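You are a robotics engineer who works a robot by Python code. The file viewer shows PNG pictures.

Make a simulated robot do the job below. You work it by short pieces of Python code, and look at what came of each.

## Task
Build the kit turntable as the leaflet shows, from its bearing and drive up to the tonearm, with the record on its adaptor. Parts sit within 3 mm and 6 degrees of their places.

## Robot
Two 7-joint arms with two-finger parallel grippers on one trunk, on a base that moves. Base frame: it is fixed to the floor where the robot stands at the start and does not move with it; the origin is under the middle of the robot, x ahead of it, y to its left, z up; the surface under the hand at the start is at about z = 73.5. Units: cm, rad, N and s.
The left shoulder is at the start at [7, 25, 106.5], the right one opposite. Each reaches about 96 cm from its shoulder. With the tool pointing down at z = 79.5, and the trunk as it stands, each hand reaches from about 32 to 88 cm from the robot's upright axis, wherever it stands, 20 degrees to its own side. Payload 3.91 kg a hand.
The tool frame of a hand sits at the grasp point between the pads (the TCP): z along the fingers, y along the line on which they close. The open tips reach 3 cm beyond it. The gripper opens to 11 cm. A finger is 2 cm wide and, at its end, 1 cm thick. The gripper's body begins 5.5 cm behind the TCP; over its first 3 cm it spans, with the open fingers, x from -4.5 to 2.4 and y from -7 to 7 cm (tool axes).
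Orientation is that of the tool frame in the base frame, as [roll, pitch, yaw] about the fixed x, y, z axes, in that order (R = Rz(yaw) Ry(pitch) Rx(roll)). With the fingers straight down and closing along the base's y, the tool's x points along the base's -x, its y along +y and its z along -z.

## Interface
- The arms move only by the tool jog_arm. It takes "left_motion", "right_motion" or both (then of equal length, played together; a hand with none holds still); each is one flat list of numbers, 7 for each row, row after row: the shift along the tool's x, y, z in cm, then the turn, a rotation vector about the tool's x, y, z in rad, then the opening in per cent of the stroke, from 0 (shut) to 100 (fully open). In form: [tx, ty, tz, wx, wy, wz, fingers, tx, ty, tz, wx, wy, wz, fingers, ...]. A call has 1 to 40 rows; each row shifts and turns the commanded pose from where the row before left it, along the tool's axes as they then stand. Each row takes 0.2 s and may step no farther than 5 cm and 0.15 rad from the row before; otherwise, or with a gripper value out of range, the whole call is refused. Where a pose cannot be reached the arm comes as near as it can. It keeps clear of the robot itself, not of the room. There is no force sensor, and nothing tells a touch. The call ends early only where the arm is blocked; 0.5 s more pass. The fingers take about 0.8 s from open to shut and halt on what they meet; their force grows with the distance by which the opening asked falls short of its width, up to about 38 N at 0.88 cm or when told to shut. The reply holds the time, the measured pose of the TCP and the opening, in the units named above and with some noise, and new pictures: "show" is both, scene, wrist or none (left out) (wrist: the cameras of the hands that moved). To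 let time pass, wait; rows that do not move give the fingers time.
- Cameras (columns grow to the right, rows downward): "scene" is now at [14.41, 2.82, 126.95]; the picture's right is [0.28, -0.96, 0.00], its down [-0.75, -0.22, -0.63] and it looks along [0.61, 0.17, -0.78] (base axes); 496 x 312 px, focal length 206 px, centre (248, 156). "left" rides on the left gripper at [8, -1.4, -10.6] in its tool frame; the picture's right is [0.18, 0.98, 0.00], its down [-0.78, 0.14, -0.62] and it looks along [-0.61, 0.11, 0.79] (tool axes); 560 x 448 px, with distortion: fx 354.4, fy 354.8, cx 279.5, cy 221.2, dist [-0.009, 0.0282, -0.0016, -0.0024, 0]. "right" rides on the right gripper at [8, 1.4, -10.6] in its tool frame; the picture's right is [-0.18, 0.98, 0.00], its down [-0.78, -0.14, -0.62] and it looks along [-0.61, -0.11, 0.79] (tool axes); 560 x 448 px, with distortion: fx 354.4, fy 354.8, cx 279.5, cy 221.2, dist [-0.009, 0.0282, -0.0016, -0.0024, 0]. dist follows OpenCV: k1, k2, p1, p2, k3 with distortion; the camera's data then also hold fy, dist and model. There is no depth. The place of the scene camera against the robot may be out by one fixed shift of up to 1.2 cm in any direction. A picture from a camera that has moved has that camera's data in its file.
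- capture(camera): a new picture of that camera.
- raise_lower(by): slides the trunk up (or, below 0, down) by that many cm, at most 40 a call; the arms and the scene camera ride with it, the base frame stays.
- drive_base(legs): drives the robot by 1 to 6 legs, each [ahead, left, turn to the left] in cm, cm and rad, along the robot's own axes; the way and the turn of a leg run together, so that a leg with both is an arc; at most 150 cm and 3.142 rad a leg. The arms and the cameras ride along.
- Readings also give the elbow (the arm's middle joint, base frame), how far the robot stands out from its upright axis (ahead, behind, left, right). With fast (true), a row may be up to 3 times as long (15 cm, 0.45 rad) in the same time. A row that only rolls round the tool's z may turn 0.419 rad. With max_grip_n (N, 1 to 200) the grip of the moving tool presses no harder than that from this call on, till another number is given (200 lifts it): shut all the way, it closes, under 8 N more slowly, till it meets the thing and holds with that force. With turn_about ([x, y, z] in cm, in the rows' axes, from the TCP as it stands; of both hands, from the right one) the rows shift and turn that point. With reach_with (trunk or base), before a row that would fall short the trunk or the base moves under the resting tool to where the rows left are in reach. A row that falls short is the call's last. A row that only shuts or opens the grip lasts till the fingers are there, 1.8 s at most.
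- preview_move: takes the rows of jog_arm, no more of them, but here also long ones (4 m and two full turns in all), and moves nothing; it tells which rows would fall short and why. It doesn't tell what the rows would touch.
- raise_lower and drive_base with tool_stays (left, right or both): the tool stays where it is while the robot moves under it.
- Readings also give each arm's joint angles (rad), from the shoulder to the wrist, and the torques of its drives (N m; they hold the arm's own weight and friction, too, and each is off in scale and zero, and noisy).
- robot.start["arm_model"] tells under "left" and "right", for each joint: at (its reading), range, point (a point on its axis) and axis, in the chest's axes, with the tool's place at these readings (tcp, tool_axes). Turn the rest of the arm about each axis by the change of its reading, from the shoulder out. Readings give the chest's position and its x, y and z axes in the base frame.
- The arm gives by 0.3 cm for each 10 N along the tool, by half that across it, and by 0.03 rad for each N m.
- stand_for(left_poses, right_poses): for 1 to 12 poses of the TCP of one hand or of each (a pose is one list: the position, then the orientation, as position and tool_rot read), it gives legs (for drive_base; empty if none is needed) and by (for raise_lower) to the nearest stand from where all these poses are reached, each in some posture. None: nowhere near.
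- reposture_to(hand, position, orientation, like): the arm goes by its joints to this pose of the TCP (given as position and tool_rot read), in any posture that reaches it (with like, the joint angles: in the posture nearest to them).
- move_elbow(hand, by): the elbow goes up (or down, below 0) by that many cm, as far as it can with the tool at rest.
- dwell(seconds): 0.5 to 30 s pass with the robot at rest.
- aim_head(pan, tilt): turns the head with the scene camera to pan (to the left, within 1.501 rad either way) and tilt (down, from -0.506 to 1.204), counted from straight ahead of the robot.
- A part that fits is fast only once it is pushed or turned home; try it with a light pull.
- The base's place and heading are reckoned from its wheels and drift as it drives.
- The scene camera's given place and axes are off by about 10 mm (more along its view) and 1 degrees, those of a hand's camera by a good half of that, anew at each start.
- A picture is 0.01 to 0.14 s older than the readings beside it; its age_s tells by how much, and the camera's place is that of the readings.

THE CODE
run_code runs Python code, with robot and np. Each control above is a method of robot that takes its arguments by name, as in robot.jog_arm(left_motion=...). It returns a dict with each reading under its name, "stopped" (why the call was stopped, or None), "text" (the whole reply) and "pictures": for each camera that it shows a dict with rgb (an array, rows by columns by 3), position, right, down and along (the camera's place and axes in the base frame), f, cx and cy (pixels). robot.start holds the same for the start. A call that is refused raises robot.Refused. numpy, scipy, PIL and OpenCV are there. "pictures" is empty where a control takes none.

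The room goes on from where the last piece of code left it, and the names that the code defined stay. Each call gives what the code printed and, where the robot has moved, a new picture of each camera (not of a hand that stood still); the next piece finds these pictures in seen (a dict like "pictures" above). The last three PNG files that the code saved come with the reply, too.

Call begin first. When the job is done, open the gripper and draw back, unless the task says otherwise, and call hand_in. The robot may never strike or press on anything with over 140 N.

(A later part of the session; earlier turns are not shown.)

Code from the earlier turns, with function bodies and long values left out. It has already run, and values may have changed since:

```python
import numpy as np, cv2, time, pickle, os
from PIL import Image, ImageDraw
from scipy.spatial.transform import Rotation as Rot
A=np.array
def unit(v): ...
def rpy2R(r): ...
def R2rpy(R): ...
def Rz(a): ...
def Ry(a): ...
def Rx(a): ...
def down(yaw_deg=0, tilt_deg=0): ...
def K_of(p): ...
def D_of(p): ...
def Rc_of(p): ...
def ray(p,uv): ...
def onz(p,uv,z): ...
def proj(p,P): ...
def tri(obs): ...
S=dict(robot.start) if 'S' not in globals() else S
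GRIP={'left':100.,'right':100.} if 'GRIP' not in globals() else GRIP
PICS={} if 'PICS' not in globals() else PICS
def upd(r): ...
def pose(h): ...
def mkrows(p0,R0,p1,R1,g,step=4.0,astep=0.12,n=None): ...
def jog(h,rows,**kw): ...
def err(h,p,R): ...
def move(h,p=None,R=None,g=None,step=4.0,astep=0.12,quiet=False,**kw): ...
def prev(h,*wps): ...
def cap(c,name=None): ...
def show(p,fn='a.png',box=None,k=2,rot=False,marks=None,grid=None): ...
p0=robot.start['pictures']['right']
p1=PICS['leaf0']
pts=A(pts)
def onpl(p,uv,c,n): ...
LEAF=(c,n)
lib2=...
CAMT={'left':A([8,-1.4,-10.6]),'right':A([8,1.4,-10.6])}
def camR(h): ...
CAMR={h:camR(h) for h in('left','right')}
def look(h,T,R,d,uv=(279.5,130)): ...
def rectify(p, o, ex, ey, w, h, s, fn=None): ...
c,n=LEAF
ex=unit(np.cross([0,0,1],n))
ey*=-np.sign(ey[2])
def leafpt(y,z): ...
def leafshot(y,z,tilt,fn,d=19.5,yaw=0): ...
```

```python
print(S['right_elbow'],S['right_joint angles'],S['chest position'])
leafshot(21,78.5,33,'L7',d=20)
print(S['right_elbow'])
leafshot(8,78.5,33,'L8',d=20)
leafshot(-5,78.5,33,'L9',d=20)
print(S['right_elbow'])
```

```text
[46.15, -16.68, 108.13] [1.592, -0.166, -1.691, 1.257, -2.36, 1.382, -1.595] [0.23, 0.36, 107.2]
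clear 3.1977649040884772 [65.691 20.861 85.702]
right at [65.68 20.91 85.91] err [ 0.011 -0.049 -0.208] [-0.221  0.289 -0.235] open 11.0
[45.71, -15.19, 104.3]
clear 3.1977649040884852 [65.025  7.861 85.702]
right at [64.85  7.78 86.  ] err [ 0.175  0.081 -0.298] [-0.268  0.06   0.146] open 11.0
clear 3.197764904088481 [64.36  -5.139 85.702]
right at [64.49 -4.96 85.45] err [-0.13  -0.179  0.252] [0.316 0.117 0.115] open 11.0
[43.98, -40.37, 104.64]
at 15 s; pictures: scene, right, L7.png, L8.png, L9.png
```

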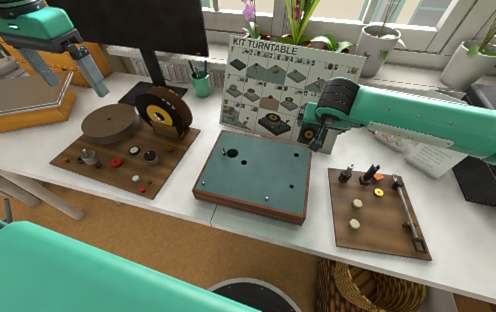

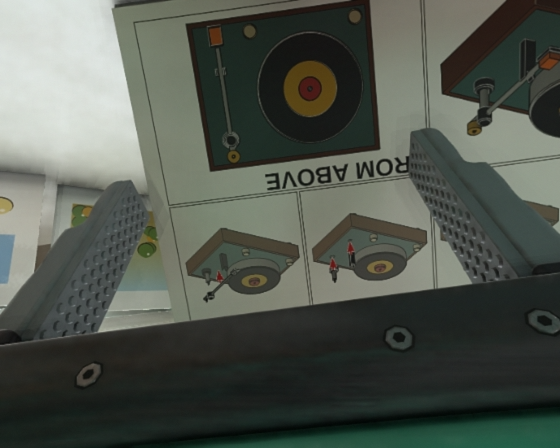

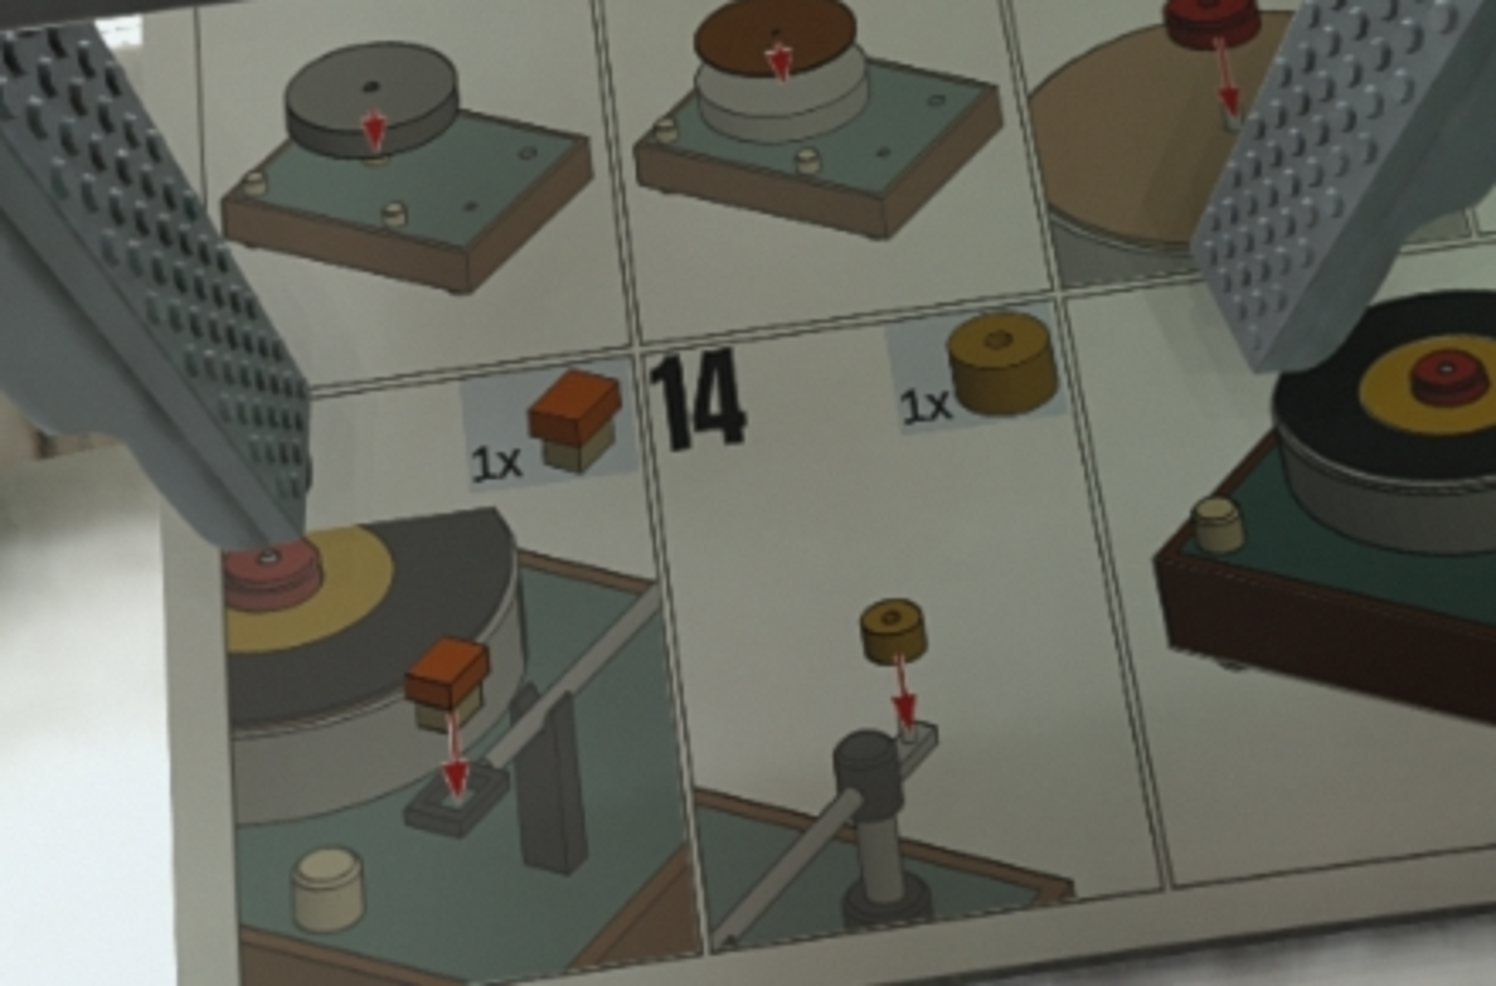

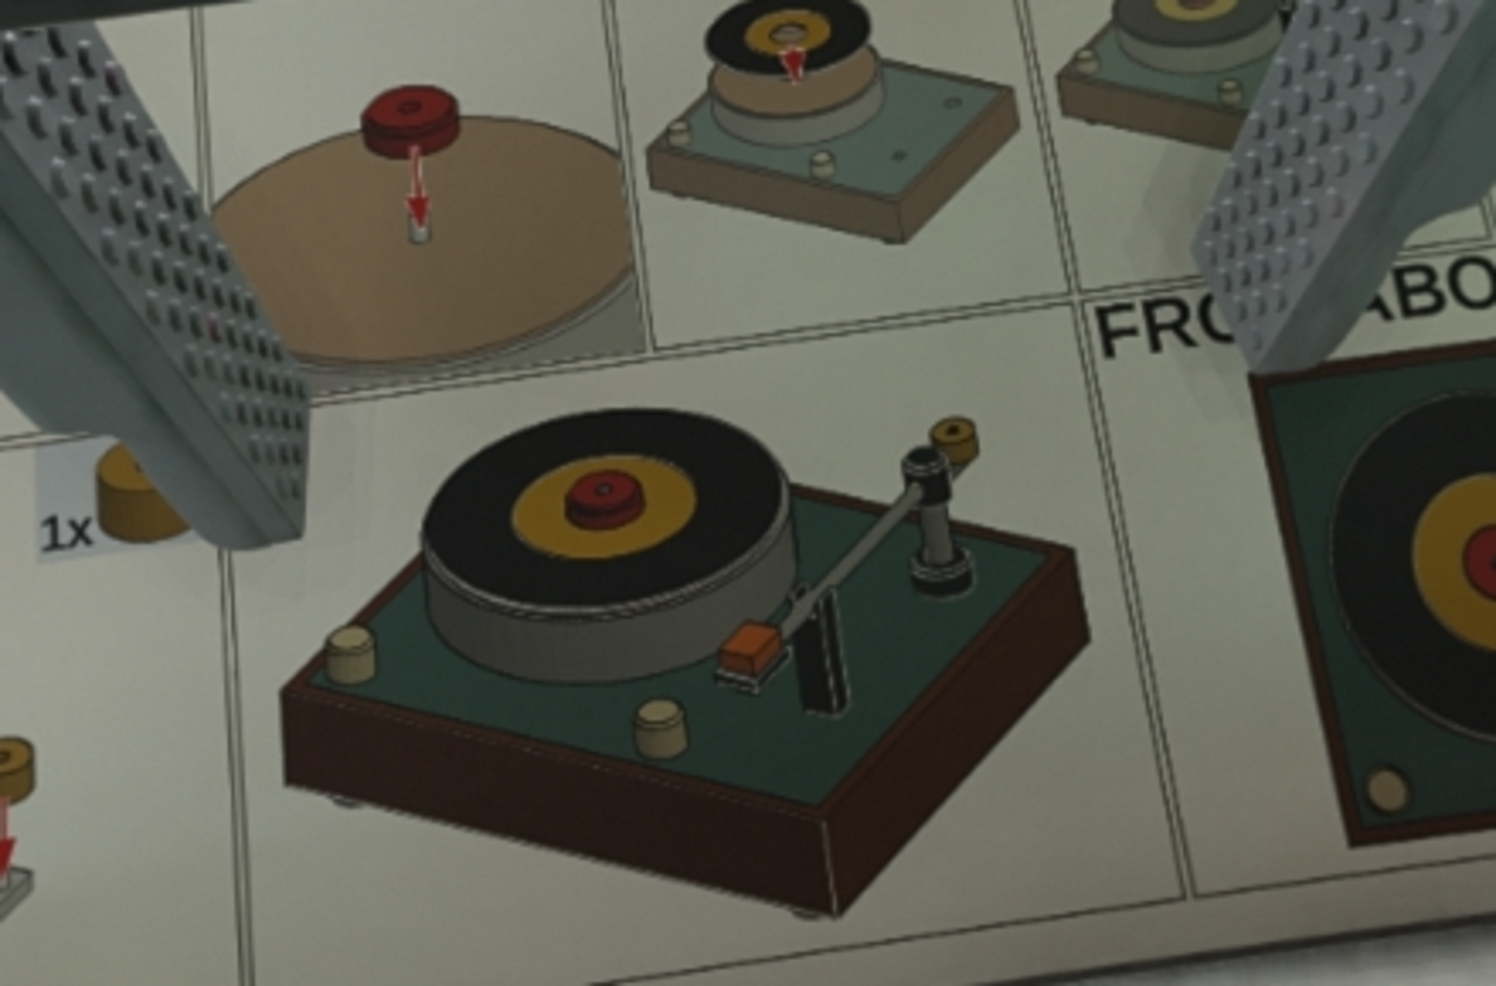

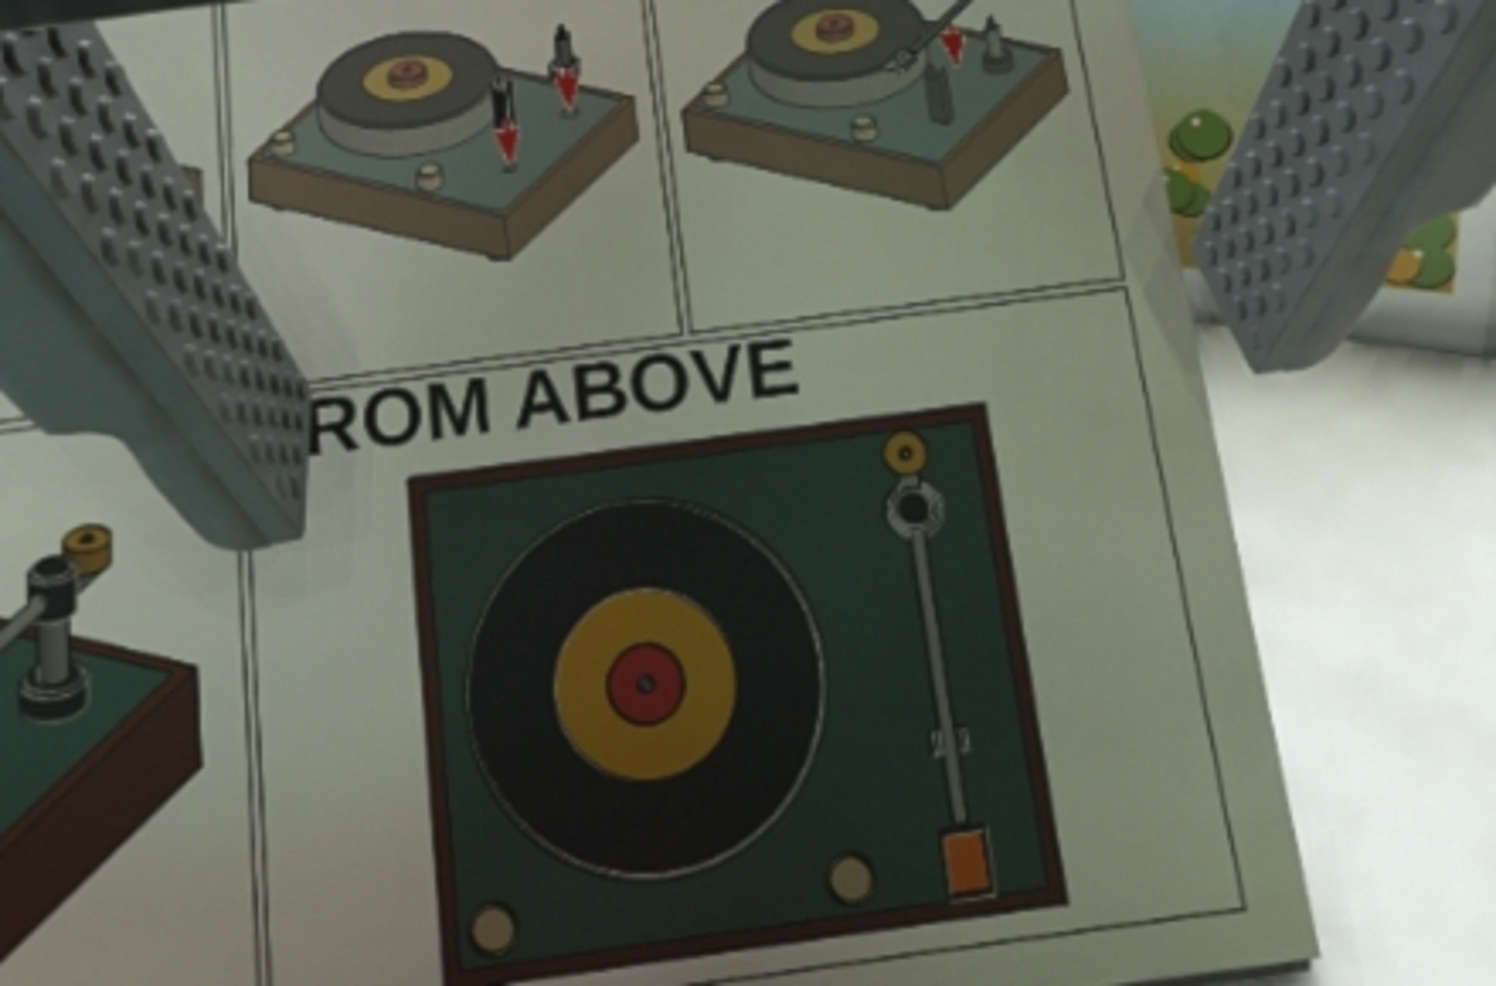

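```python
move('right',[55,0,96],down(0,10))
move('right',[50,8,98],down(0,-10))
for i in range(3):
    jog('right',[[0,0,0,0,0,0,100]]);print(pose('right')[0],S['right_tool_rot'],S['t'])
for i in range(3):
    upd(robot.dwell(seconds=1));print(pose('right')[0],S['right_tool_rot'],S['t'])
p=cap('right','P0');show(p,'a.png',box=(0,0,560,320),k=2.7,rot=True)
move('right',[52,-24,96],down(0,-10))
p=cap('right','R0');show(p,'b.png',box=(0,0,560,320),k=2.7,rot=True)
print(S['right_elbow'],S['right_joint angles'])
```

```text
right at [54.99  0.12 96.25] err [ 0.01 -0.12 -0.25] [ 0.09   0.027 -0.362] open 11.0
right at [49.96  8.02 98.17] err [ 0.04 -0.02 -0.17] [-0.09  -0.256  0.222] open 11.0
[50.03  7.97 98.08] [3.138, -0.177, 3.14] 17.7
[50.04  7.94 98.07] [3.138, -0.177, 3.14] 17.9
[50.04  7.94 98.07] [3.138, -0.177, 3.14] 18.2
[50.04  7.94 98.07] [3.138, -0.177, 3.14] 19.2
[50.04  7.94 98.07] [3.138, -0.177, 3.14] 20.2
[50.04  7.94 98.07] [3.138, -0.177, 3.14] 21.2
right at [ 51.9  -24.32  95.81] err [0.1  0.32 0.19] [-0.316 -0.027  0.147] open 11.0
[34.06, -54.43, 108.73] [1.606, 0.876, -1.421, 1.885, -1.339, 1.817, -2.091]
at 24 s; pictures: scene, right, a.png, b.png
```

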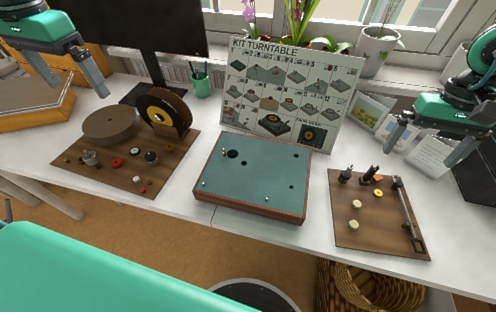

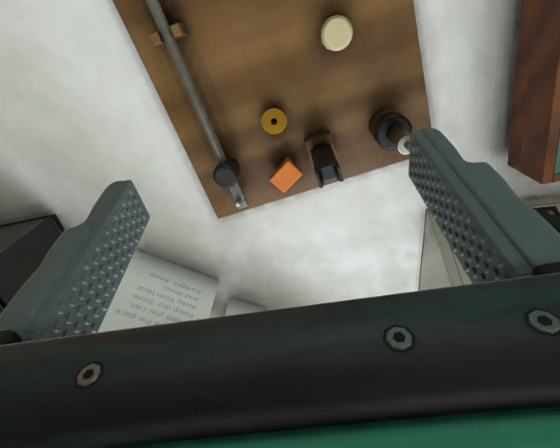

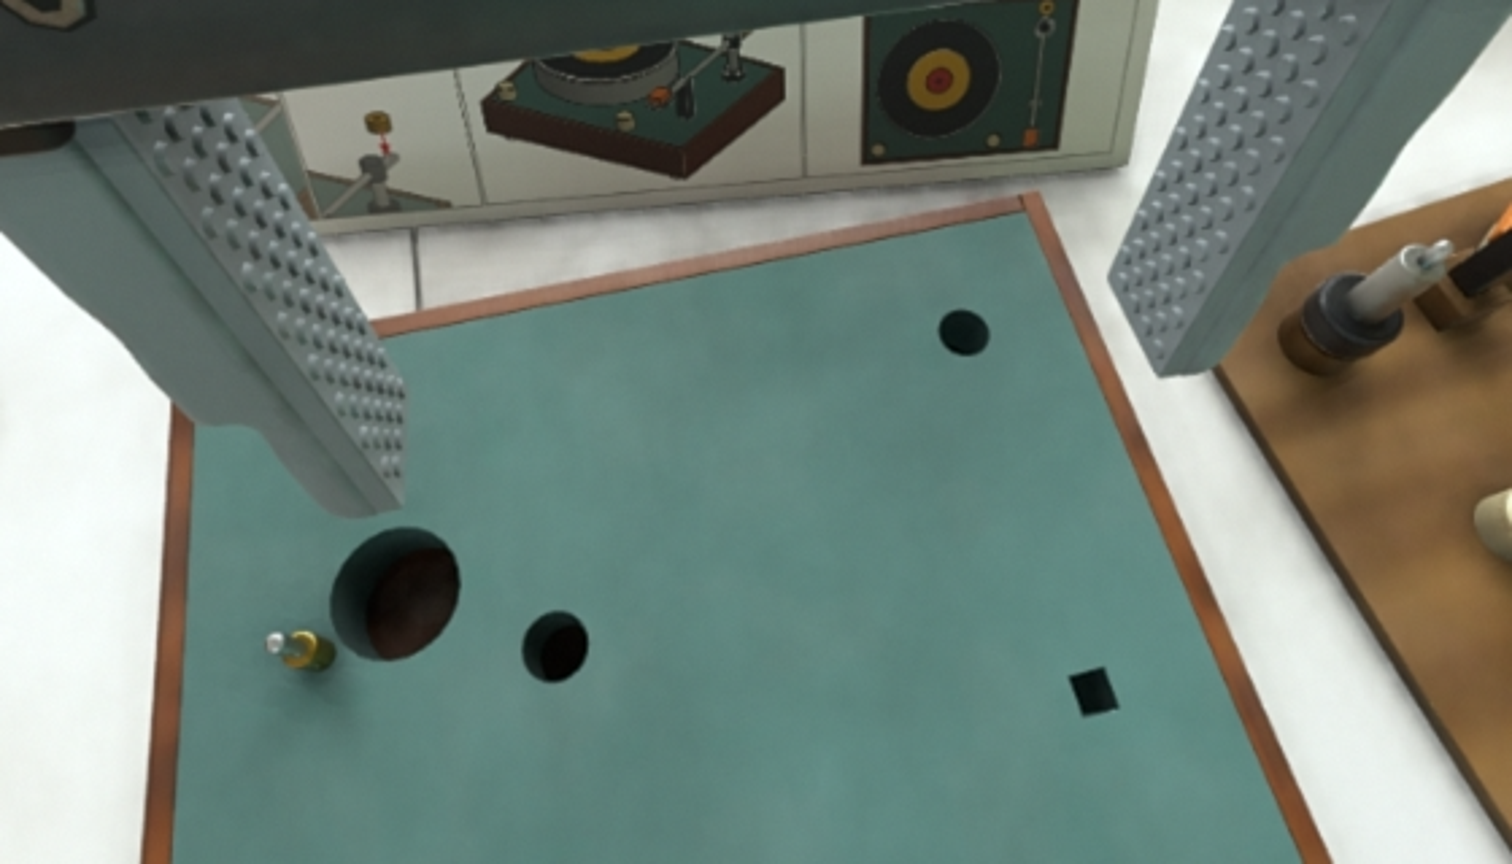

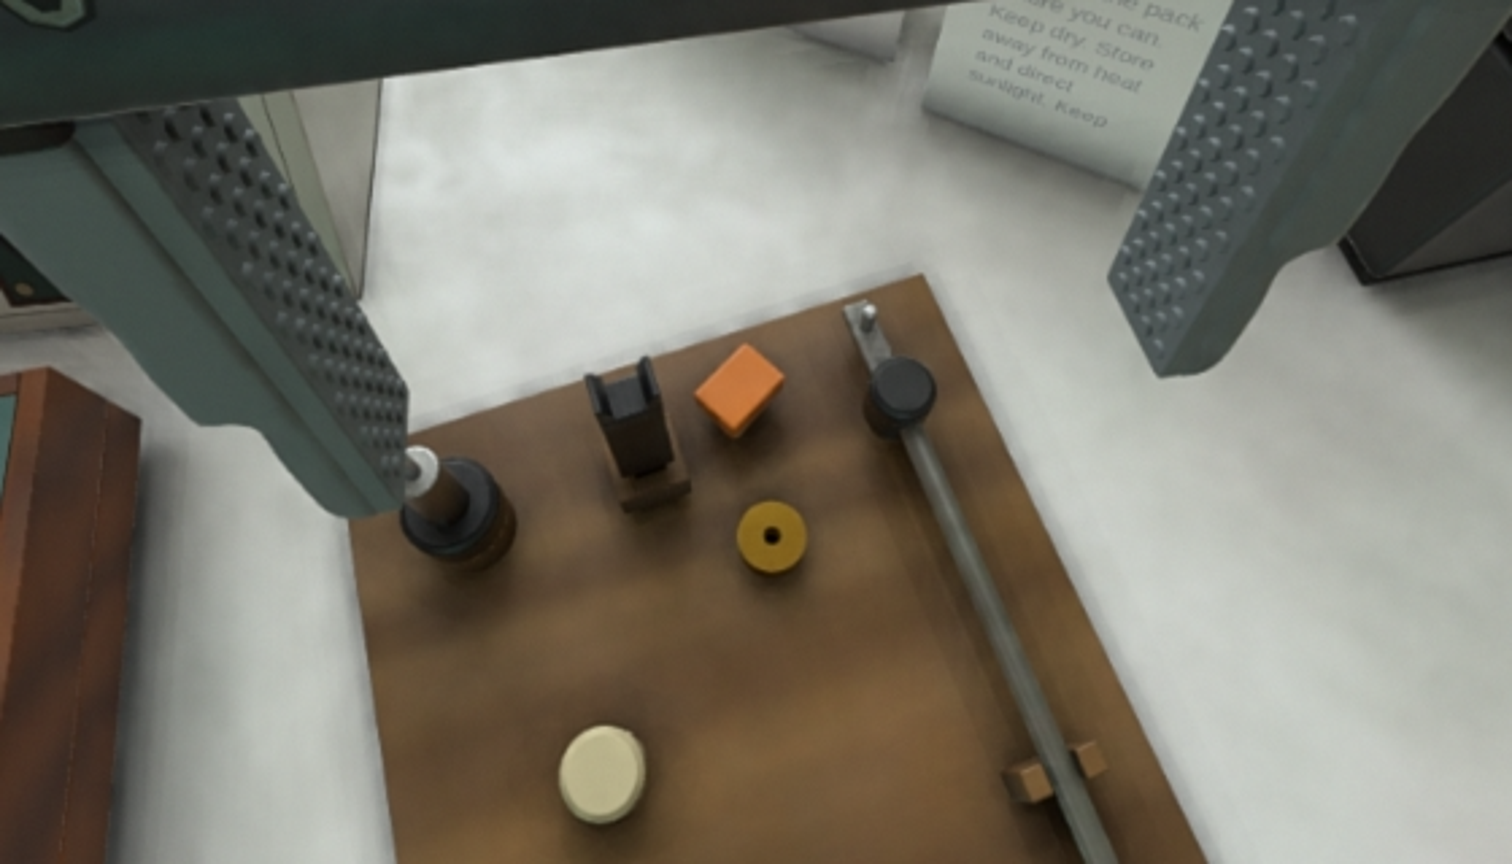

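```python
lib3=r'''
def settle(h,n=3): return jog(h,[[0,0,0,0,0,0,GRIP[h]]]*n)
def move(h,p=None,R=None,g=None,step=4.0,astep=0.12,quiet=False,ns=3,**kw):
    p0,R0=pose(h); p=p0 if p is None else A(p,float); R=R0 if R is None else R
    g=GRIP[h] if g is None else g
    r=jog(h,mkrows(p0,R0,p,R,g,step,astep)+[[0,0,0,0,0,0,g]]*ns,**kw)
    e=err(h,p,R)
    if not quiet or np.linalg.norm(e[0])>0.5 or np.linalg.norm(e[1])>1.5: print(h,'at',pose(h)[0],'err',e[0],e[1],'open',S[h+'_opening'])
    if np.linalg.norm(e[0])>1.0 or np.linalg.norm(e[1])>3 or r['stopped']:
        print(r['text'][:400]); raise RuntimeError('move fell short')
    return r
def sheet(ps,fn,cols=3,k=1.0,box=(0,0,560,320)):
    ims=[show(p,None,box=box,k=k) if isinstance(p,dict) else p for p in ps]
    w=max(i.width for i in ims);h=max(i.height for i in ims);rows=(len(ims)+cols-1)//cols
    o=Image.new('RGB',(w*cols,h*rows))
    for i,m in enumerate(ims): o.paste(m,((i%cols)*w,(i//cols)*h))
    o.save(fn)
'''
open('lib3.py','w').write(lib3); exec(lib3)
CR=[]
for i,(yaw,tilt,T,d) in enumerate([(0,-10,(50,8,79),33),(0,15,(50,10,79),31),(30,5,(50,12,79),30),(55,-10,(50,12,79),31),(-30,5,(50,10,79),30),(-60,-10,(50,10,79),32),(-90,5,(50,10,79),30),(-125,0,(48,10,79),31),(-60,20,(50,8,79),31)]):
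    R=down(yaw,tilt);P=look('right',T,R,d,(279.5,110))
    move('right',P,R);print(S['right_elbow'],S['right_joint angles'])
    CR.append(cap('right','CR%d'%i))
sheet(CR,'a.png')
```

```text
right at [50.09  8.72 99.49] err [ 0.08  -0.11   0.094] [ 0.428 -0.2    0.187] open 11.0
[46.24, -27.52, 113.87] [1.744, 0.112, -1.475, 1.534, -1.225, 1.714, -1.677]
right at [42.6  10.61 96.12] err [ 0.008 -0.122 -0.023] [-0.143 -0.046 -0.359] open 11.0
[45.78, -25.85, 116.9] [1.834, 0.072, -1.576, 1.93, -1.574, 1.56, -1.288]
right at [46.44 10.39 96.1 ] err [-0.018  0.037  0.118] [0.206 0.167 0.081] open 11.0
[46.24, -27.68, 113.99] [1.754, 0.115, -1.529, 1.778, -1.466, 1.56, -1.995]
right at [49.97 12.65 97.77] err [-0.068  0.061 -0.151] [-0.066 -0.339  0.305] open 11.0
[46.43, -21.28, 113.56] [1.745, -0.038, -1.515, 1.428, -1.312, 1.789, -2.606]
right at [46.76 12.27 96.21] err [0.089 0.042 0.008] [-0.177  0.217 -0.081] open 11.0
[45.79, -23.75, 117.28] [1.855, 0.028, -1.625, 1.682, -1.372, 1.541, -0.979]
right at [50.83 10.07 98.61] err [-0.18  -0.097 -0.008] [ 0.093  0.015 -0.155] open 11.0
[45.86, -29.5, 115.68] [1.812, 0.161, -1.571, 1.607, -1.23, 1.461, -0.651]
right at [50.22 13.72 96.34] err [ 0.207  0.165 -0.122] [0.443 0.09  0.152] open 11.0
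[44.52, -21.32, 118.96] [1.899, -0.044, -1.71, 1.482, -1.239, 1.541, -0.086]
right at [50.21 12.04 97.28] err [-0.253 -0.096  0.148] [-0.344 -0.29   0.053] open 11.0
[44.32, -24.66, 121.19] [1.946, 0.042, -1.738, 1.571, -1.189, 1.422, 0.511]
right at [45.91 15.81 95.25] err [0.086 0.102 0.138] [-0.05   0.194 -0.048] open 11.0
[43.02, -14.93, 120.69] [1.957, -0.201, -1.749, 1.522, -1.326, 1.662, -0.44]
at 43 s; pictures: scene, right, a.png
```

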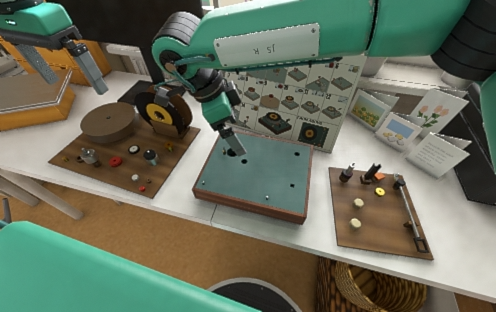

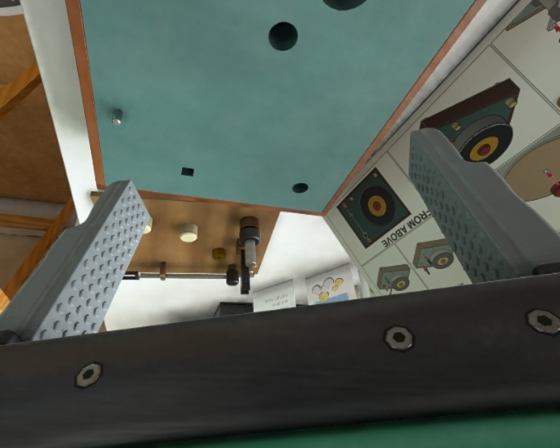

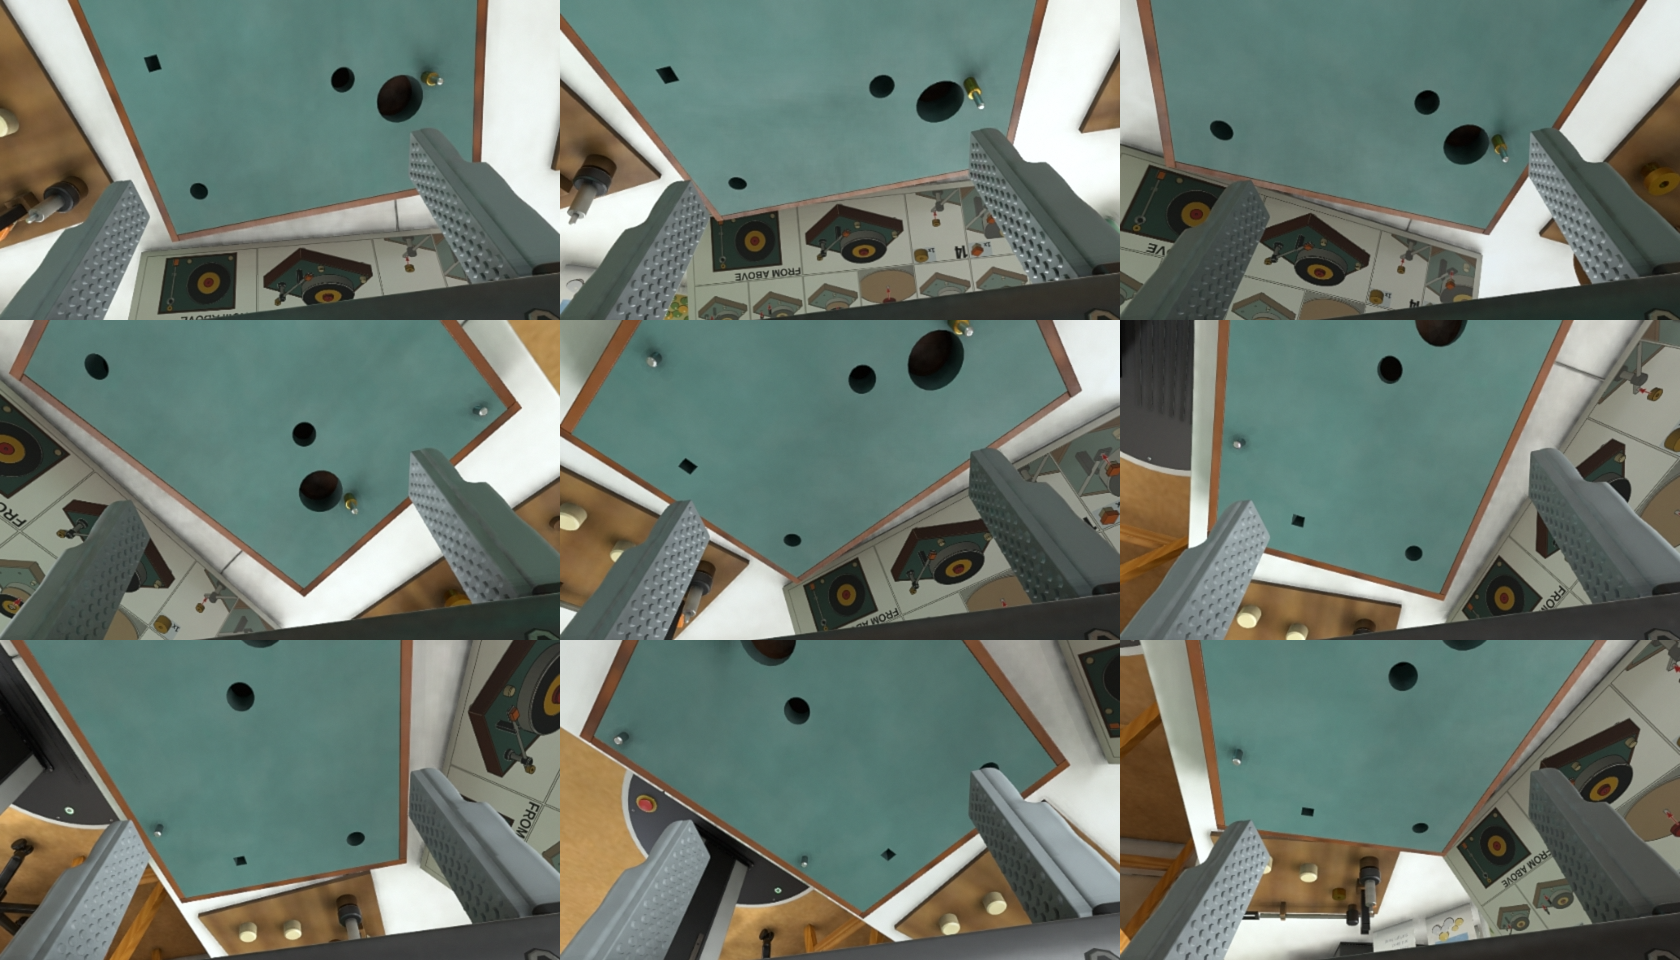

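```python
from scipy.optimize import least_squares
from scipy import ndimage as ndi
def radial_edge(p,c,rmax,n=48):
    g=p['rgb'].astype(float)[...,1]
    pts=[]
    for a in np.arange(n)*2*np.pi/n:
        d=A([np.cos(a),np.sin(a)]);r=np.arange(1,rmax,0.1)
        q=A(c)+r[:,None]*d
        v=ndi.map_coordinates(g,[q[:,1],q[:,0]],order=1,mode='nearest')
        out=np.median(v[-20:]); i=np.argmax(v>0.8*out)
        inn=v[max(i-25,0)]; o2=v[min(i+25,len(v)-1)]; th=(inn+o2)/2
        j=max(i-25,0)+np.argmax(v[max(i-25,0):]>th)
        if 1<q[j,1]: pts.append(q[j])
    return A(pts)
seeds={'bear':{0:(343,79),1:(322,86),2:(307,102),3:(304,113),4:(302,59),5:(270,49),6:(240,57),7:(237,70),8:(283,36)},
 'piv':{0:(199,191),1:(177,183),2:(102,130),3:(96,46),4:(232,220),5:(294,233),6:(355,198),8:(300,188)},
 'sq':{0:(153,63),1:(107,75),4:(128,146),5:(178,200),6:(240,220),7:(328,214),8:(187,171)},
 'mot':{0:(400,98),1:(380,102),2:(346,144),3:(321,170),4:(375,39)}}
OB=[]
for nme,dd in seeds.items():
    for i,cc in dd.items():
        e=radial_edge(CR[i],cc,{'bear':22,'piv':21,'sq':19,'mot':37}[nme])
        if nme=='sq':
            m=cv2.moments(e.astype('f4'));ctr=A([m['m10'],m['m01']])/m['m00']
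        else:
            for it in range(3):
                el=cv2.fitEllipse(e.astype('f4'));ctr=A(el[0]);an=np.radians(el[2])
                q=(e-ctr)@A([[np.cos(an),-np.sin(an)],[np.sin(an),np.cos(an)]])/(A(el[1])/2);rr=(np.linalg.norm(q,axis=1)-1)*np.mean(el[1])/2
                e=e[np.abs(rr)<max(0.4,2*np.std(rr))]
        OB.append((nme,i,ctr,e))
for nme in seeds:
    X,e=tri([(CR[i],c_) for n_,i,c_,_ in OB if n_==nme]);print(nme,X,e)
print([ (p['position'],p['tp']+p['tR']@CAMT['right']) for p in CR[:3]])
print(CR[0]['position'].dtype, repr(CR[0]['position']),repr(CR[0]['right']))
```

```text
bear [48.211 13.952 79.142] [0.302 0.337 0.627 0.707 0.131 0.49  0.612 0.722 0.203]
piv [55.925 -1.102 79.322] [0.12  0.205 0.588 0.671 0.072 0.496 0.657 0.294]
sq [43.954 -1.369 79.422] [0.397 0.36  0.244 0.248 0.393 0.6   0.102]
mot [50.966 18.462 78.765] [0.406 0.07  0.342 0.359 0.364]
[(array([ 44.05,  10.24, 111.23]), array([ 44.098,  10.228, 111.328])), (array([ 32.19,  11.8 , 104.21]), array([ 32.127,  11.924, 104.3  ])), (array([ 38.08,   7.24, 106.02]), array([ 38.005,   7.203, 105.949]))]
float64 array([ 44.05,  10.24, 111.23]) array([ 0.177,  0.984, -0.038])
at 43 s; pictures: none, as the robot has not moved
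```

```python
for p in CR:
    print(p['tR'].T@(p['position']-p['tp']), np.degrees(Rot.from_matrix(CAMR['right'].T@p['tR'].T@Rc_of(p)).as_rotvec()))
names=list(seeds)
def corr(p,x,mode):
    if mode=='cam': R0=Rc_of(p);o=A(p['position'])
    else: R0=p['tR']@CAMR[p['cam']];o=p['tp']+p['tR']@CAMT[p['cam']]
    R=R0@Rot.from_rotvec(x[3:6]).as_matrix();q=dict(p);q['position']=o+R0@x[:3];q['right'],q['down'],q['along']=R.T;return q
for mode in('cam','tool'):
    def f(x):
        ps=[corr(p,x,mode) for p in CR]
        return np.concatenate([proj(ps[i],x[6+3*names.index(n_):9+3*names.index(n_)])-c_ for n_,i,c_,_ in OB])
    x0=np.r_[np.zeros(6),48.2,14,79,55.9,-1.1,79,44,-1.4,79,51,18.5,79]
    s=least_squares(f,x0);print(mode,s.x[:3],np.degrees(s.x[3:6]),s.x[6:].reshape(-1,3),np.sqrt(np.mean(s.fun**2)))
    print(s.fun.reshape(-1,2).T)
```

```text
[  8.03    1.413 -10.495] [ 0.079  0.027 -0.194]
[  7.963   1.275 -10.497] [ 0.    -0.075 -0.006]
[  7.91    1.394 -10.663] [-0.057 -0.104 -0.131]
[  7.915   1.353 -10.463] [-0.17   0.023 -0.116]
[  7.927   1.516 -10.519] [-0.077  0.009 -0.163]
[  7.932   1.289 -10.462] [-0.074 -0.112 -0.061]
[  8.043   1.551 -10.407] [ 0.167 -0.094 -0.282]
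[  7.877   1.505 -10.596] [ 0.043 -0.016 -0.09 ]
[  7.913   1.513 -10.58 ] [-0.009 -0.098 -0.195]
cam [0.237 0.443 0.476] [0.625 0.22  1.592] [[48.586 14.169 79.76 ]
 [55.821 -0.526 79.675]
 [44.332 -0.849 79.62 ]
 [51.074 18.754 79.588]] 0.6472057687667999
[[ 0.217  0.137  0.263 -0.132 -0.84   1.165  0.81  -1.054 -0.122 -0.009  0.164  0.84  -0.299 -0.71   1.293 -0.062 -0.677 -0.304 -0.098 -0.688  1.139  0.363
  -0.887 -0.769  0.75   0.129  0.388  0.147 -0.966]
 [ 0.481  0.67  -0.974 -0.455  0.027 -0.866  1.343 -0.371 -0.433  0.662  1.28  -0.856 -0.473 -0.304 -0.505  0.255 -0.266  0.267  0.624 -0.514 -0.255  0.644
  -0.621 -0.133  1.021  0.036 -0.824  0.424  0.174]]
tool [0.232 0.152 0.829] [ 0.39   0.748 -0.071] [[48.438 14.11  79.673]
 [55.991 -0.254 79.723]
 [44.653 -0.805 79.729]
 [50.784 18.708 79.405]] 0.7723005944638102
[[ 0.613 -1.764  0.18   0.35   0.391 -1.197  0.769  0.426  0.41   0.118 -1.29  -0.215  0.583  0.306 -1.164  0.416  0.385  0.34  -1.177  1.165 -0.921  0.722
   0.041  0.468  0.814 -1.646  0.266  0.294  0.217]
 [-0.771  0.596 -0.158  0.533  0.34   0.054 -1.91   1.323 -0.013 -0.237  0.44  -0.222  0.55   0.212  0.299 -1.46   0.809 -0.7    0.561 -0.076 -0.165 -1.726
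   1.218  0.156 -0.278 -0.197 -0.326  0.793  0.303]]
at 43 s; pictures: none, as the robot has not moved
```

```python
for i,(yaw,tilt,P) in enumerate([(-20,0,(42,24,95)),(-20,-25,(58,22,97)),(-10,-5,(48,10,108)),(10,-25,(60,2,97)),(35,10,(42,-4,93)),(60,20,(48,-4,92)),(0,25,(38,8,90)),(0,0,(44,6,88)),(0,0,(50,17,87)),(0,0,(50,0,87))]):
    move('right',P,down(yaw,tilt),quiet=True)
    CR.append(cap('right','CR%d'%len(CR)))
sheet(CR[9:],'a.png')
move('right',[45,-25,100],down(0,0))
print(S['right_elbow'],S['right_joint angles'])
```

```text
right at [ 44.81 -24.96  99.76] err [ 0.19 -0.04  0.24] [ 0.034  0.    -0.034] open 11.0
[28.82, -57.8, 112.13] [1.838, 1.014, -1.497, 2.168, -1.285, 1.735, -1.96]
at 65 s; pictures: scene, right, a.png
```

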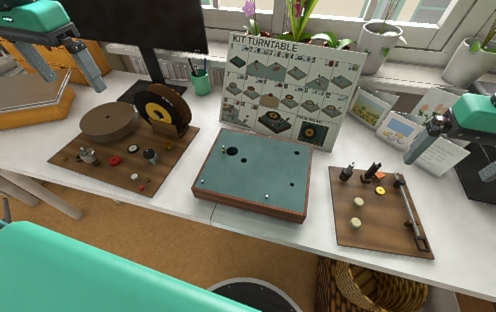

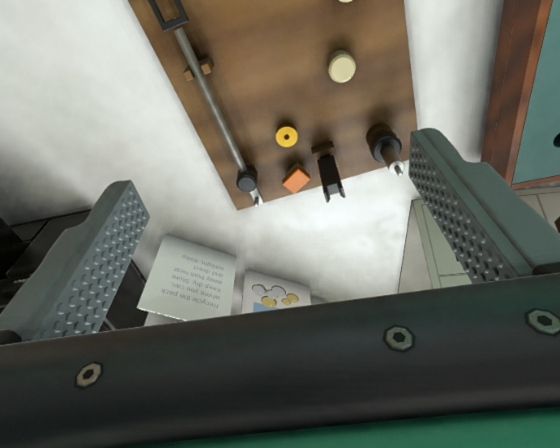

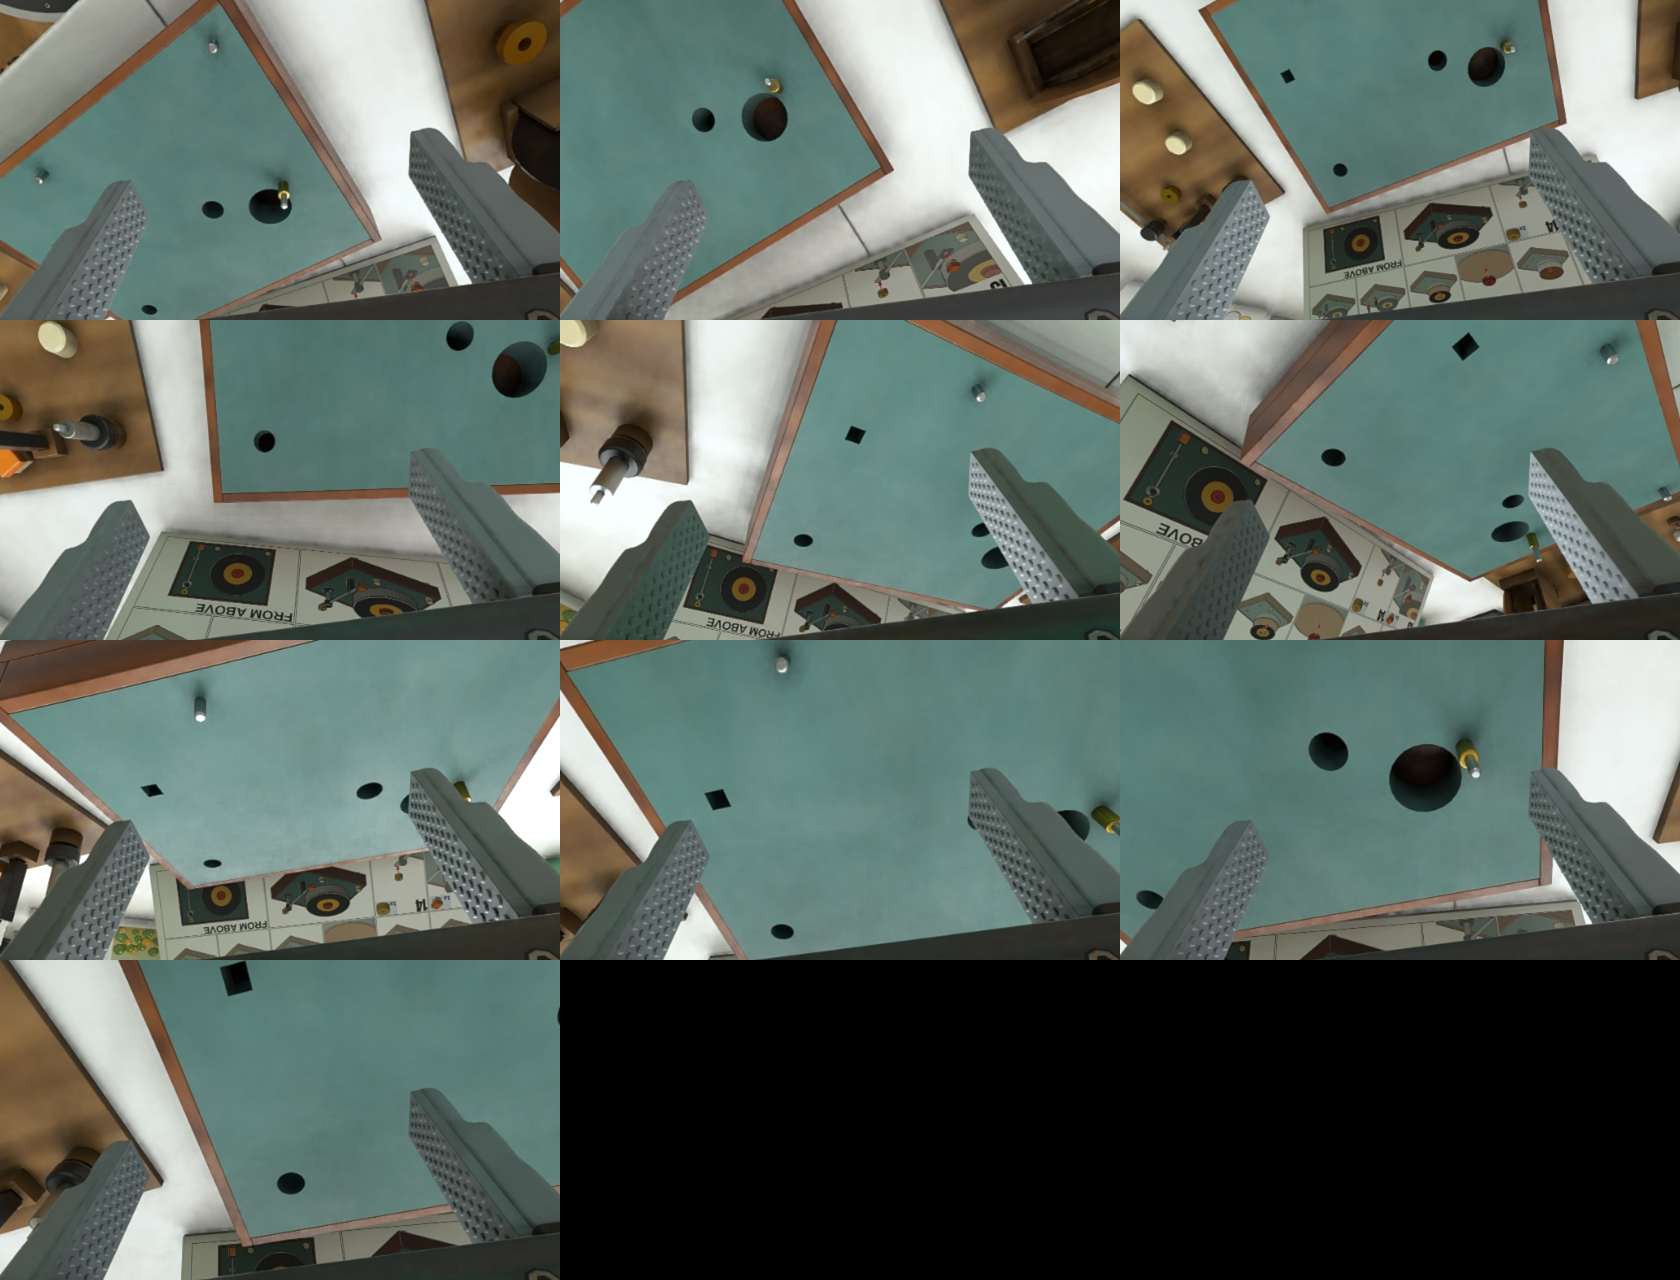

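```python
CL=[]
move('left',[42,22,104],down(0,0))
V=[]
for (yaw,tilt,T,d) in [(0,-10,(50,10,79),33),(-30,5,(50,10,79),30),(-60,-10,(50,10,79),32),(-90,5,(50,10,79),30),(0,15,(50,10,79),31),(30,5,(50,12,79),30),(60,-10,(50,12,79),31),(95,0,(50,12,79),31)]:
    R=down(yaw,tilt);V.append((yaw,tilt,look('left',T,R,d,(279.5,110))))
V+=[(60,15,(48,0,94)),(35,10,(42,-2,93)),(10,-25,(60,4,97)),(-10,-5,(48,10,108)),(-20,-25,(58,20,97)),(-20,0,(42,24,95)),(0,25,(38,12,90)),(0,0,(46,10,89)),(0,0,(50,17,87))]
for yaw,tilt,P in V:
    move('left',P,down(yaw,tilt),quiet=True);print(S['left_elbow'],S['left_joint angles'])
    CL.append(cap('left','CL%d'%len(CL)))
    PICS['CL%d'%(len(CL)-1)]['q']=S['left_joint angles']
sheet(CL,'a.png',cols=4,k=0.75)
move('left',[42,22,100],down(0,0))
```

```text
left at [ 42.03  22.09 104.15] err [-0.03 -0.09 -0.15] [ 0.091 -0.115 -0.034] open 10.99
left at [ 49.21  10.6  100.01] err [ 0.96  -1.242 -0.428] [-0.145  1.463  0.172] open 10.99
t: 69.2
left_position: [49.21, 10.6, 100.01]
left_tool_rot: [3.139, -0.149, 3.139]
left_opening: 10.99
left_joint angles: [-1.143, 2.56, 1.395, 1.881, 2.066, -1.574, 1.257]
left_joint torques: [21.0, 1.62, 9.22, -3.41, 0.22, 0.07, -0.08]
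left_elbow: [38.82, 45.26, 119.88]
left hand out of reach, approached as far as the arm can: row 4 (row 4: joint 1, 2 at its end (1 is at the shoulder); short by 
Traceback (most recent call last):
  File "code13", line 9, in <module>
    move('left',P,down(yaw,tilt),quiet=True);print(S['left_elbow'],S['left_joint angles'])
    ~~~~^^^^^^^^^^^^^^^^^^^^^^^^^^^^^^^^^^^^
RuntimeError: move fell short
at 69 s; pictures: scene, left
```

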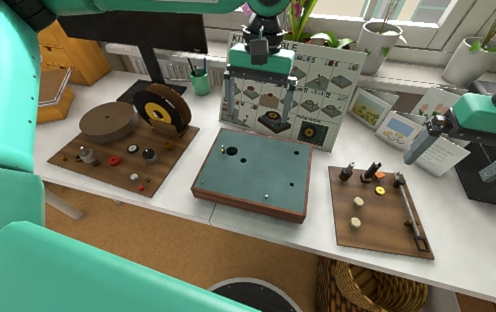

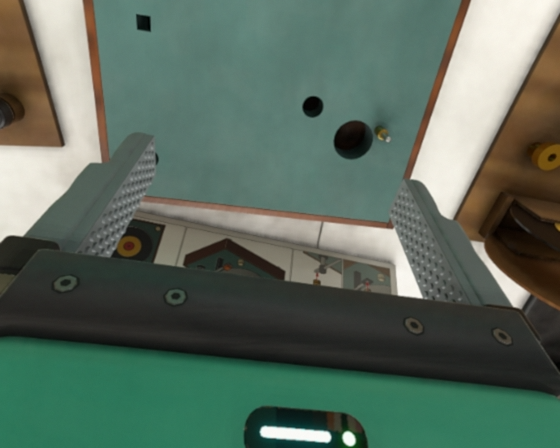

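```python
lib4=r'''
from scipy.optimize import least_squares
from scipy import ndimage as ndi
AM=robot.start['arm_model']
def fk(h,q,full=False,chest=None):
    m=AM[h];R=np.eye(3);t=np.zeros(3);pts=[]
    for i in range(7):
        a=unit(m['axis'][i]);c=A(m['point'][i]);Ri=Rot.from_rotvec(a*(q[i]-m['at'][i])).as_matrix()
        pts.append(R@c+t);t=t+R@(c-Ri@c);R=R@Ri
    C=A(S['chest axes']).T;o=A(S['chest position']) if chest is None else A(chest)
    p=o+C@(R@A(m['tcp'])+t);RR=C@R@A(m['tool_axes']).T
    u,s,vt=np.linalg.svd(RR);RR=u@vt
    return (p,RR,o+A(pts)@C.T) if full else (p,RR)
def ik(h,p,R,q0,w=0.05,chest=None):
    rg=A(AM[h]['range']);q0=np.clip(A(q0,float),rg[:,0]+.02,rg[:,1]-.02)
    def f(q):
        a,b=fk(h,q,chest=chest);return np.r_[a-p,30*Rot.from_matrix(b@R.T).as_rotvec(),w*(q-q0)]
    s=least_squares(f,q0,bounds=(rg[:,0]+.01,rg[:,1]-.01));return s.x,np.linalg.norm(s.fun[:6])
def repost(h,p,R,like=None):
    kw={} if like is None else {'like':[float(x) for x in like]}
    r=upd(robot.reposture_to(hand=h,position=[float(x) for x in p],orientation=[float(x) for x in R2rpy(R)],**kw))
    print(h,pose(h)[0],S[h+'_joint angles'],S[h+'_elbow'],r['stopped']);return r
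'''
open('lib4.py','w').write(lib4); exec(lib4)
for h in('left','right'):
    a,b=fk(h,S[h+'_joint angles']);print(h,a-pose(h)[0],np.degrees(Rot.from_matrix(b@pose(h)[1].T).as_rotvec()))
q,e=ik('left',A([42,32,106]),down(0,0),[1.8,1.0,1.4,2.1,1.4,-1.7,1.9]);print(q,e,fk('left',q,True)[2])
qL=q
move('left',[42,32,106],down(0,0))
print(S['left_joint angles'],S['left_elbow'])
```

```text
left [-0.247 -0.109  0.314] [ 0.125 -0.202  0.153]
right [-0.198 -0.178  0.149] [ 0.163 -0.192 -0.055]
[ 2.869 -0.391  2.556  2.13   0.571  1.083  2.314] 1.5990876026998642 [[  7.072  17.199 106.086]
 [  7.074  24.759 106.107]
 [ 10.058  20.156 116.779]
 [ 18.746  10.437 141.641]
 [ 27.14   17.862 137.339]
 [ 42.155  33.882 125.056]
 [ 42.137  33.727 119.558]]
left at [ 42.05  32.5  106.2 ] err [-0.05 -0.5  -0.2 ] [0.149 0.057 0.206] open 10.99
[-0.66, 1.984, 1.098, 2.145, 2.058, -1.7, 0.932] [18.8, 61.2, 119.76]
at 71 s; pictures: scene, left
```

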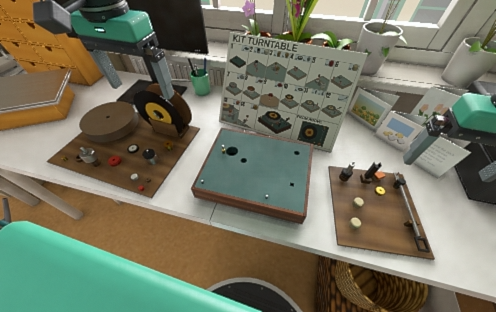

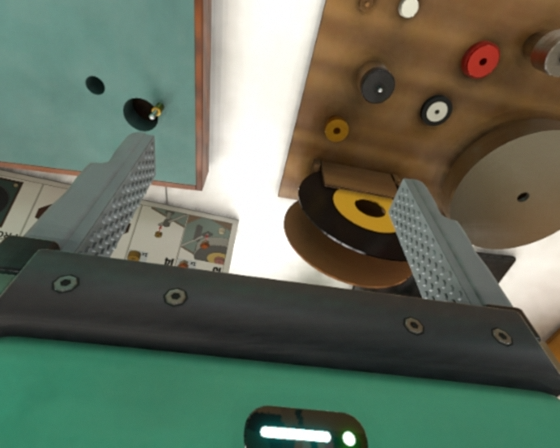

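```python
rng=np.random.default_rng(0)
def iks(h,p,R,n=40,chest=None):
    rg=A(AM[h]['range']);out=[]
    for i in range(n):
        q,e=ik(h,A(p,float),R,rng.uniform(rg[:,0],rg[:,1]),w=0.01,chest=chest)
        if e<0.1: out.append((np.min(np.minimum(q-rg[:,0],rg[:,1]-q)),q,fk(h,q,True,chest)[2][3]))
    out.sort(key=lambda a:-a[0]);return out
for m,q,el in iks('left',[42,32,104],down(0,0),60): print(round(m,2),q,el)
```

```text
0.35 [-0.554  2.025  0.9    2.168  2.051 -1.584  0.91 ] [ 17.897  60.108 121.585]
0.35 [-0.717  1.982  1.097  2.168 -1.127  1.662 -2.193] [ 19.107  60.823 118.787]
0.31 [ 2.337  1.176 -1.94   2.168 -1.144  1.698 -2.176] [ 19.696  61.062 117.471]
0.26 [-0.894  1.955  1.306  2.168  1.983 -1.734  0.981] [ 20.26   61.228 116.214]
0.18 [ 2.006  1.198 -1.555  2.168  1.948 -1.822  1.019] [ 21.743  61.396 113.075]
0.17 [-0.146  2.391  0.291  2.168  2.313 -1.2    0.64 ] [ 13.061  51.702 135.145]
0.12 [ 1.832  1.191 -1.353  2.168  1.924 -1.887  1.045] [ 22.841  61.292 110.842]
0.1 [ 2.757  1.036 -2.463  2.168 -1.034  1.477 -2.291] [ 16.344  58.616 125.453]
0.1 [-0.119  2.467  0.225  2.168  2.376 -1.14   0.576] [ 12.544  49.469 137.154]
0.09 [ 1.752  1.182 -1.26   2.168  1.913 -1.918  1.057] [ 23.38   61.176 109.771]
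0.05 [ 1.658  1.168 -1.149  2.168  1.9   -1.958  1.072] [ 24.061  60.971 108.446]
0.02 [-0.101  2.544  0.166  2.168 -0.698  1.083 -2.635] [ 12.158  47.074 138.97 ]
0.01 [ 2.821  0.99  -2.552  2.168  2.139 -1.425  0.818] [ 15.634  57.678 127.307]
0.01 [ 1.571  1.151 -1.046  2.168 -1.255  1.997 -2.055] [ 24.756  60.695 107.131]
0.01 [ 1.571  1.151 -1.046  2.168  1.887 -1.997  1.086] [ 24.748  60.699 107.135]
0.01 [ 1.571  1.151 -1.046  2.168 -1.255  1.997 -2.055] [ 24.756  60.695 107.131]
0.01 [ 1.571  1.151 -1.046  2.168  1.887 -1.997  1.086] [ 24.748  60.699 107.135]
0.01 [ 1.571  1.151 -1.046  2.168  1.887 -1.997  1.086] [ 24.748  60.699 107.135]
0.01 [ 1.571  1.151 -1.046  2.168  1.887 -1.997  1.086] [ 24.748  60.699 107.135]
0.01 [-0.098  2.556  0.157  2.168 -0.687  1.075 -2.647] [ 12.108  46.686 139.236]
at 71 s; pictures: none, as the robot has not moved
```

```python
move('left',[40,36,110],down(0,0))
q0=A(S['left_joint angles']);q1,e=ik('left',A([40,36,110.]),down(0,0),[2.2,1.19,-1.7,2.17,1.96,-1.8,1.0]);print(q1,e)
for s in np.linspace(0,1,9):
    a,b,pts=fk('left',q0+(q1-q0)*s,True);print(a,pts[3],pts[5])
```

```text
left at [ 39.95  35.8  109.87] err [0.05 0.2  0.13] [-0.034 -0.115 -0.263] open 10.99
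[ 2.257  1.257 -1.666  2.102  2.056 -1.933  0.925] 2.0866134586401458e-05
[ 39.456  35.669 110.095] [ 15.842  62.012 118.151] [ 39.428  35.619 129.095]
[ 37.714  40.062 110.32 ] [ 10.862  63.212 117.039] [ 37.358  40.41  129.314]
[ 36.297  42.99  109.444] [  7.675  64.127 114.116] [ 35.716  44.552 128.372]
[ 35.821  44.085 107.971] [  6.805  64.702 110.539] [ 35.147  47.155 126.71 ]
[ 36.396  43.417 106.679] [  8.165  64.901 107.556] [ 35.857  47.717 125.178]
[ 37.626  41.462 106.182] [ 11.091  64.724 106.211] [ 37.426  46.231 124.573]
[ 38.91   38.992 106.677] [ 14.505  64.198 107.101] [ 39.054  43.174 125.211]
[ 39.78   36.899 108.021] [ 17.168  63.374 110.233] [ 40.018  39.409 126.854]
[ 40.  36. 110.] [ 17.974  62.319 115.031] [ 39.996  36.003 129.   ]
at 73 s; pictures: scene, left
```

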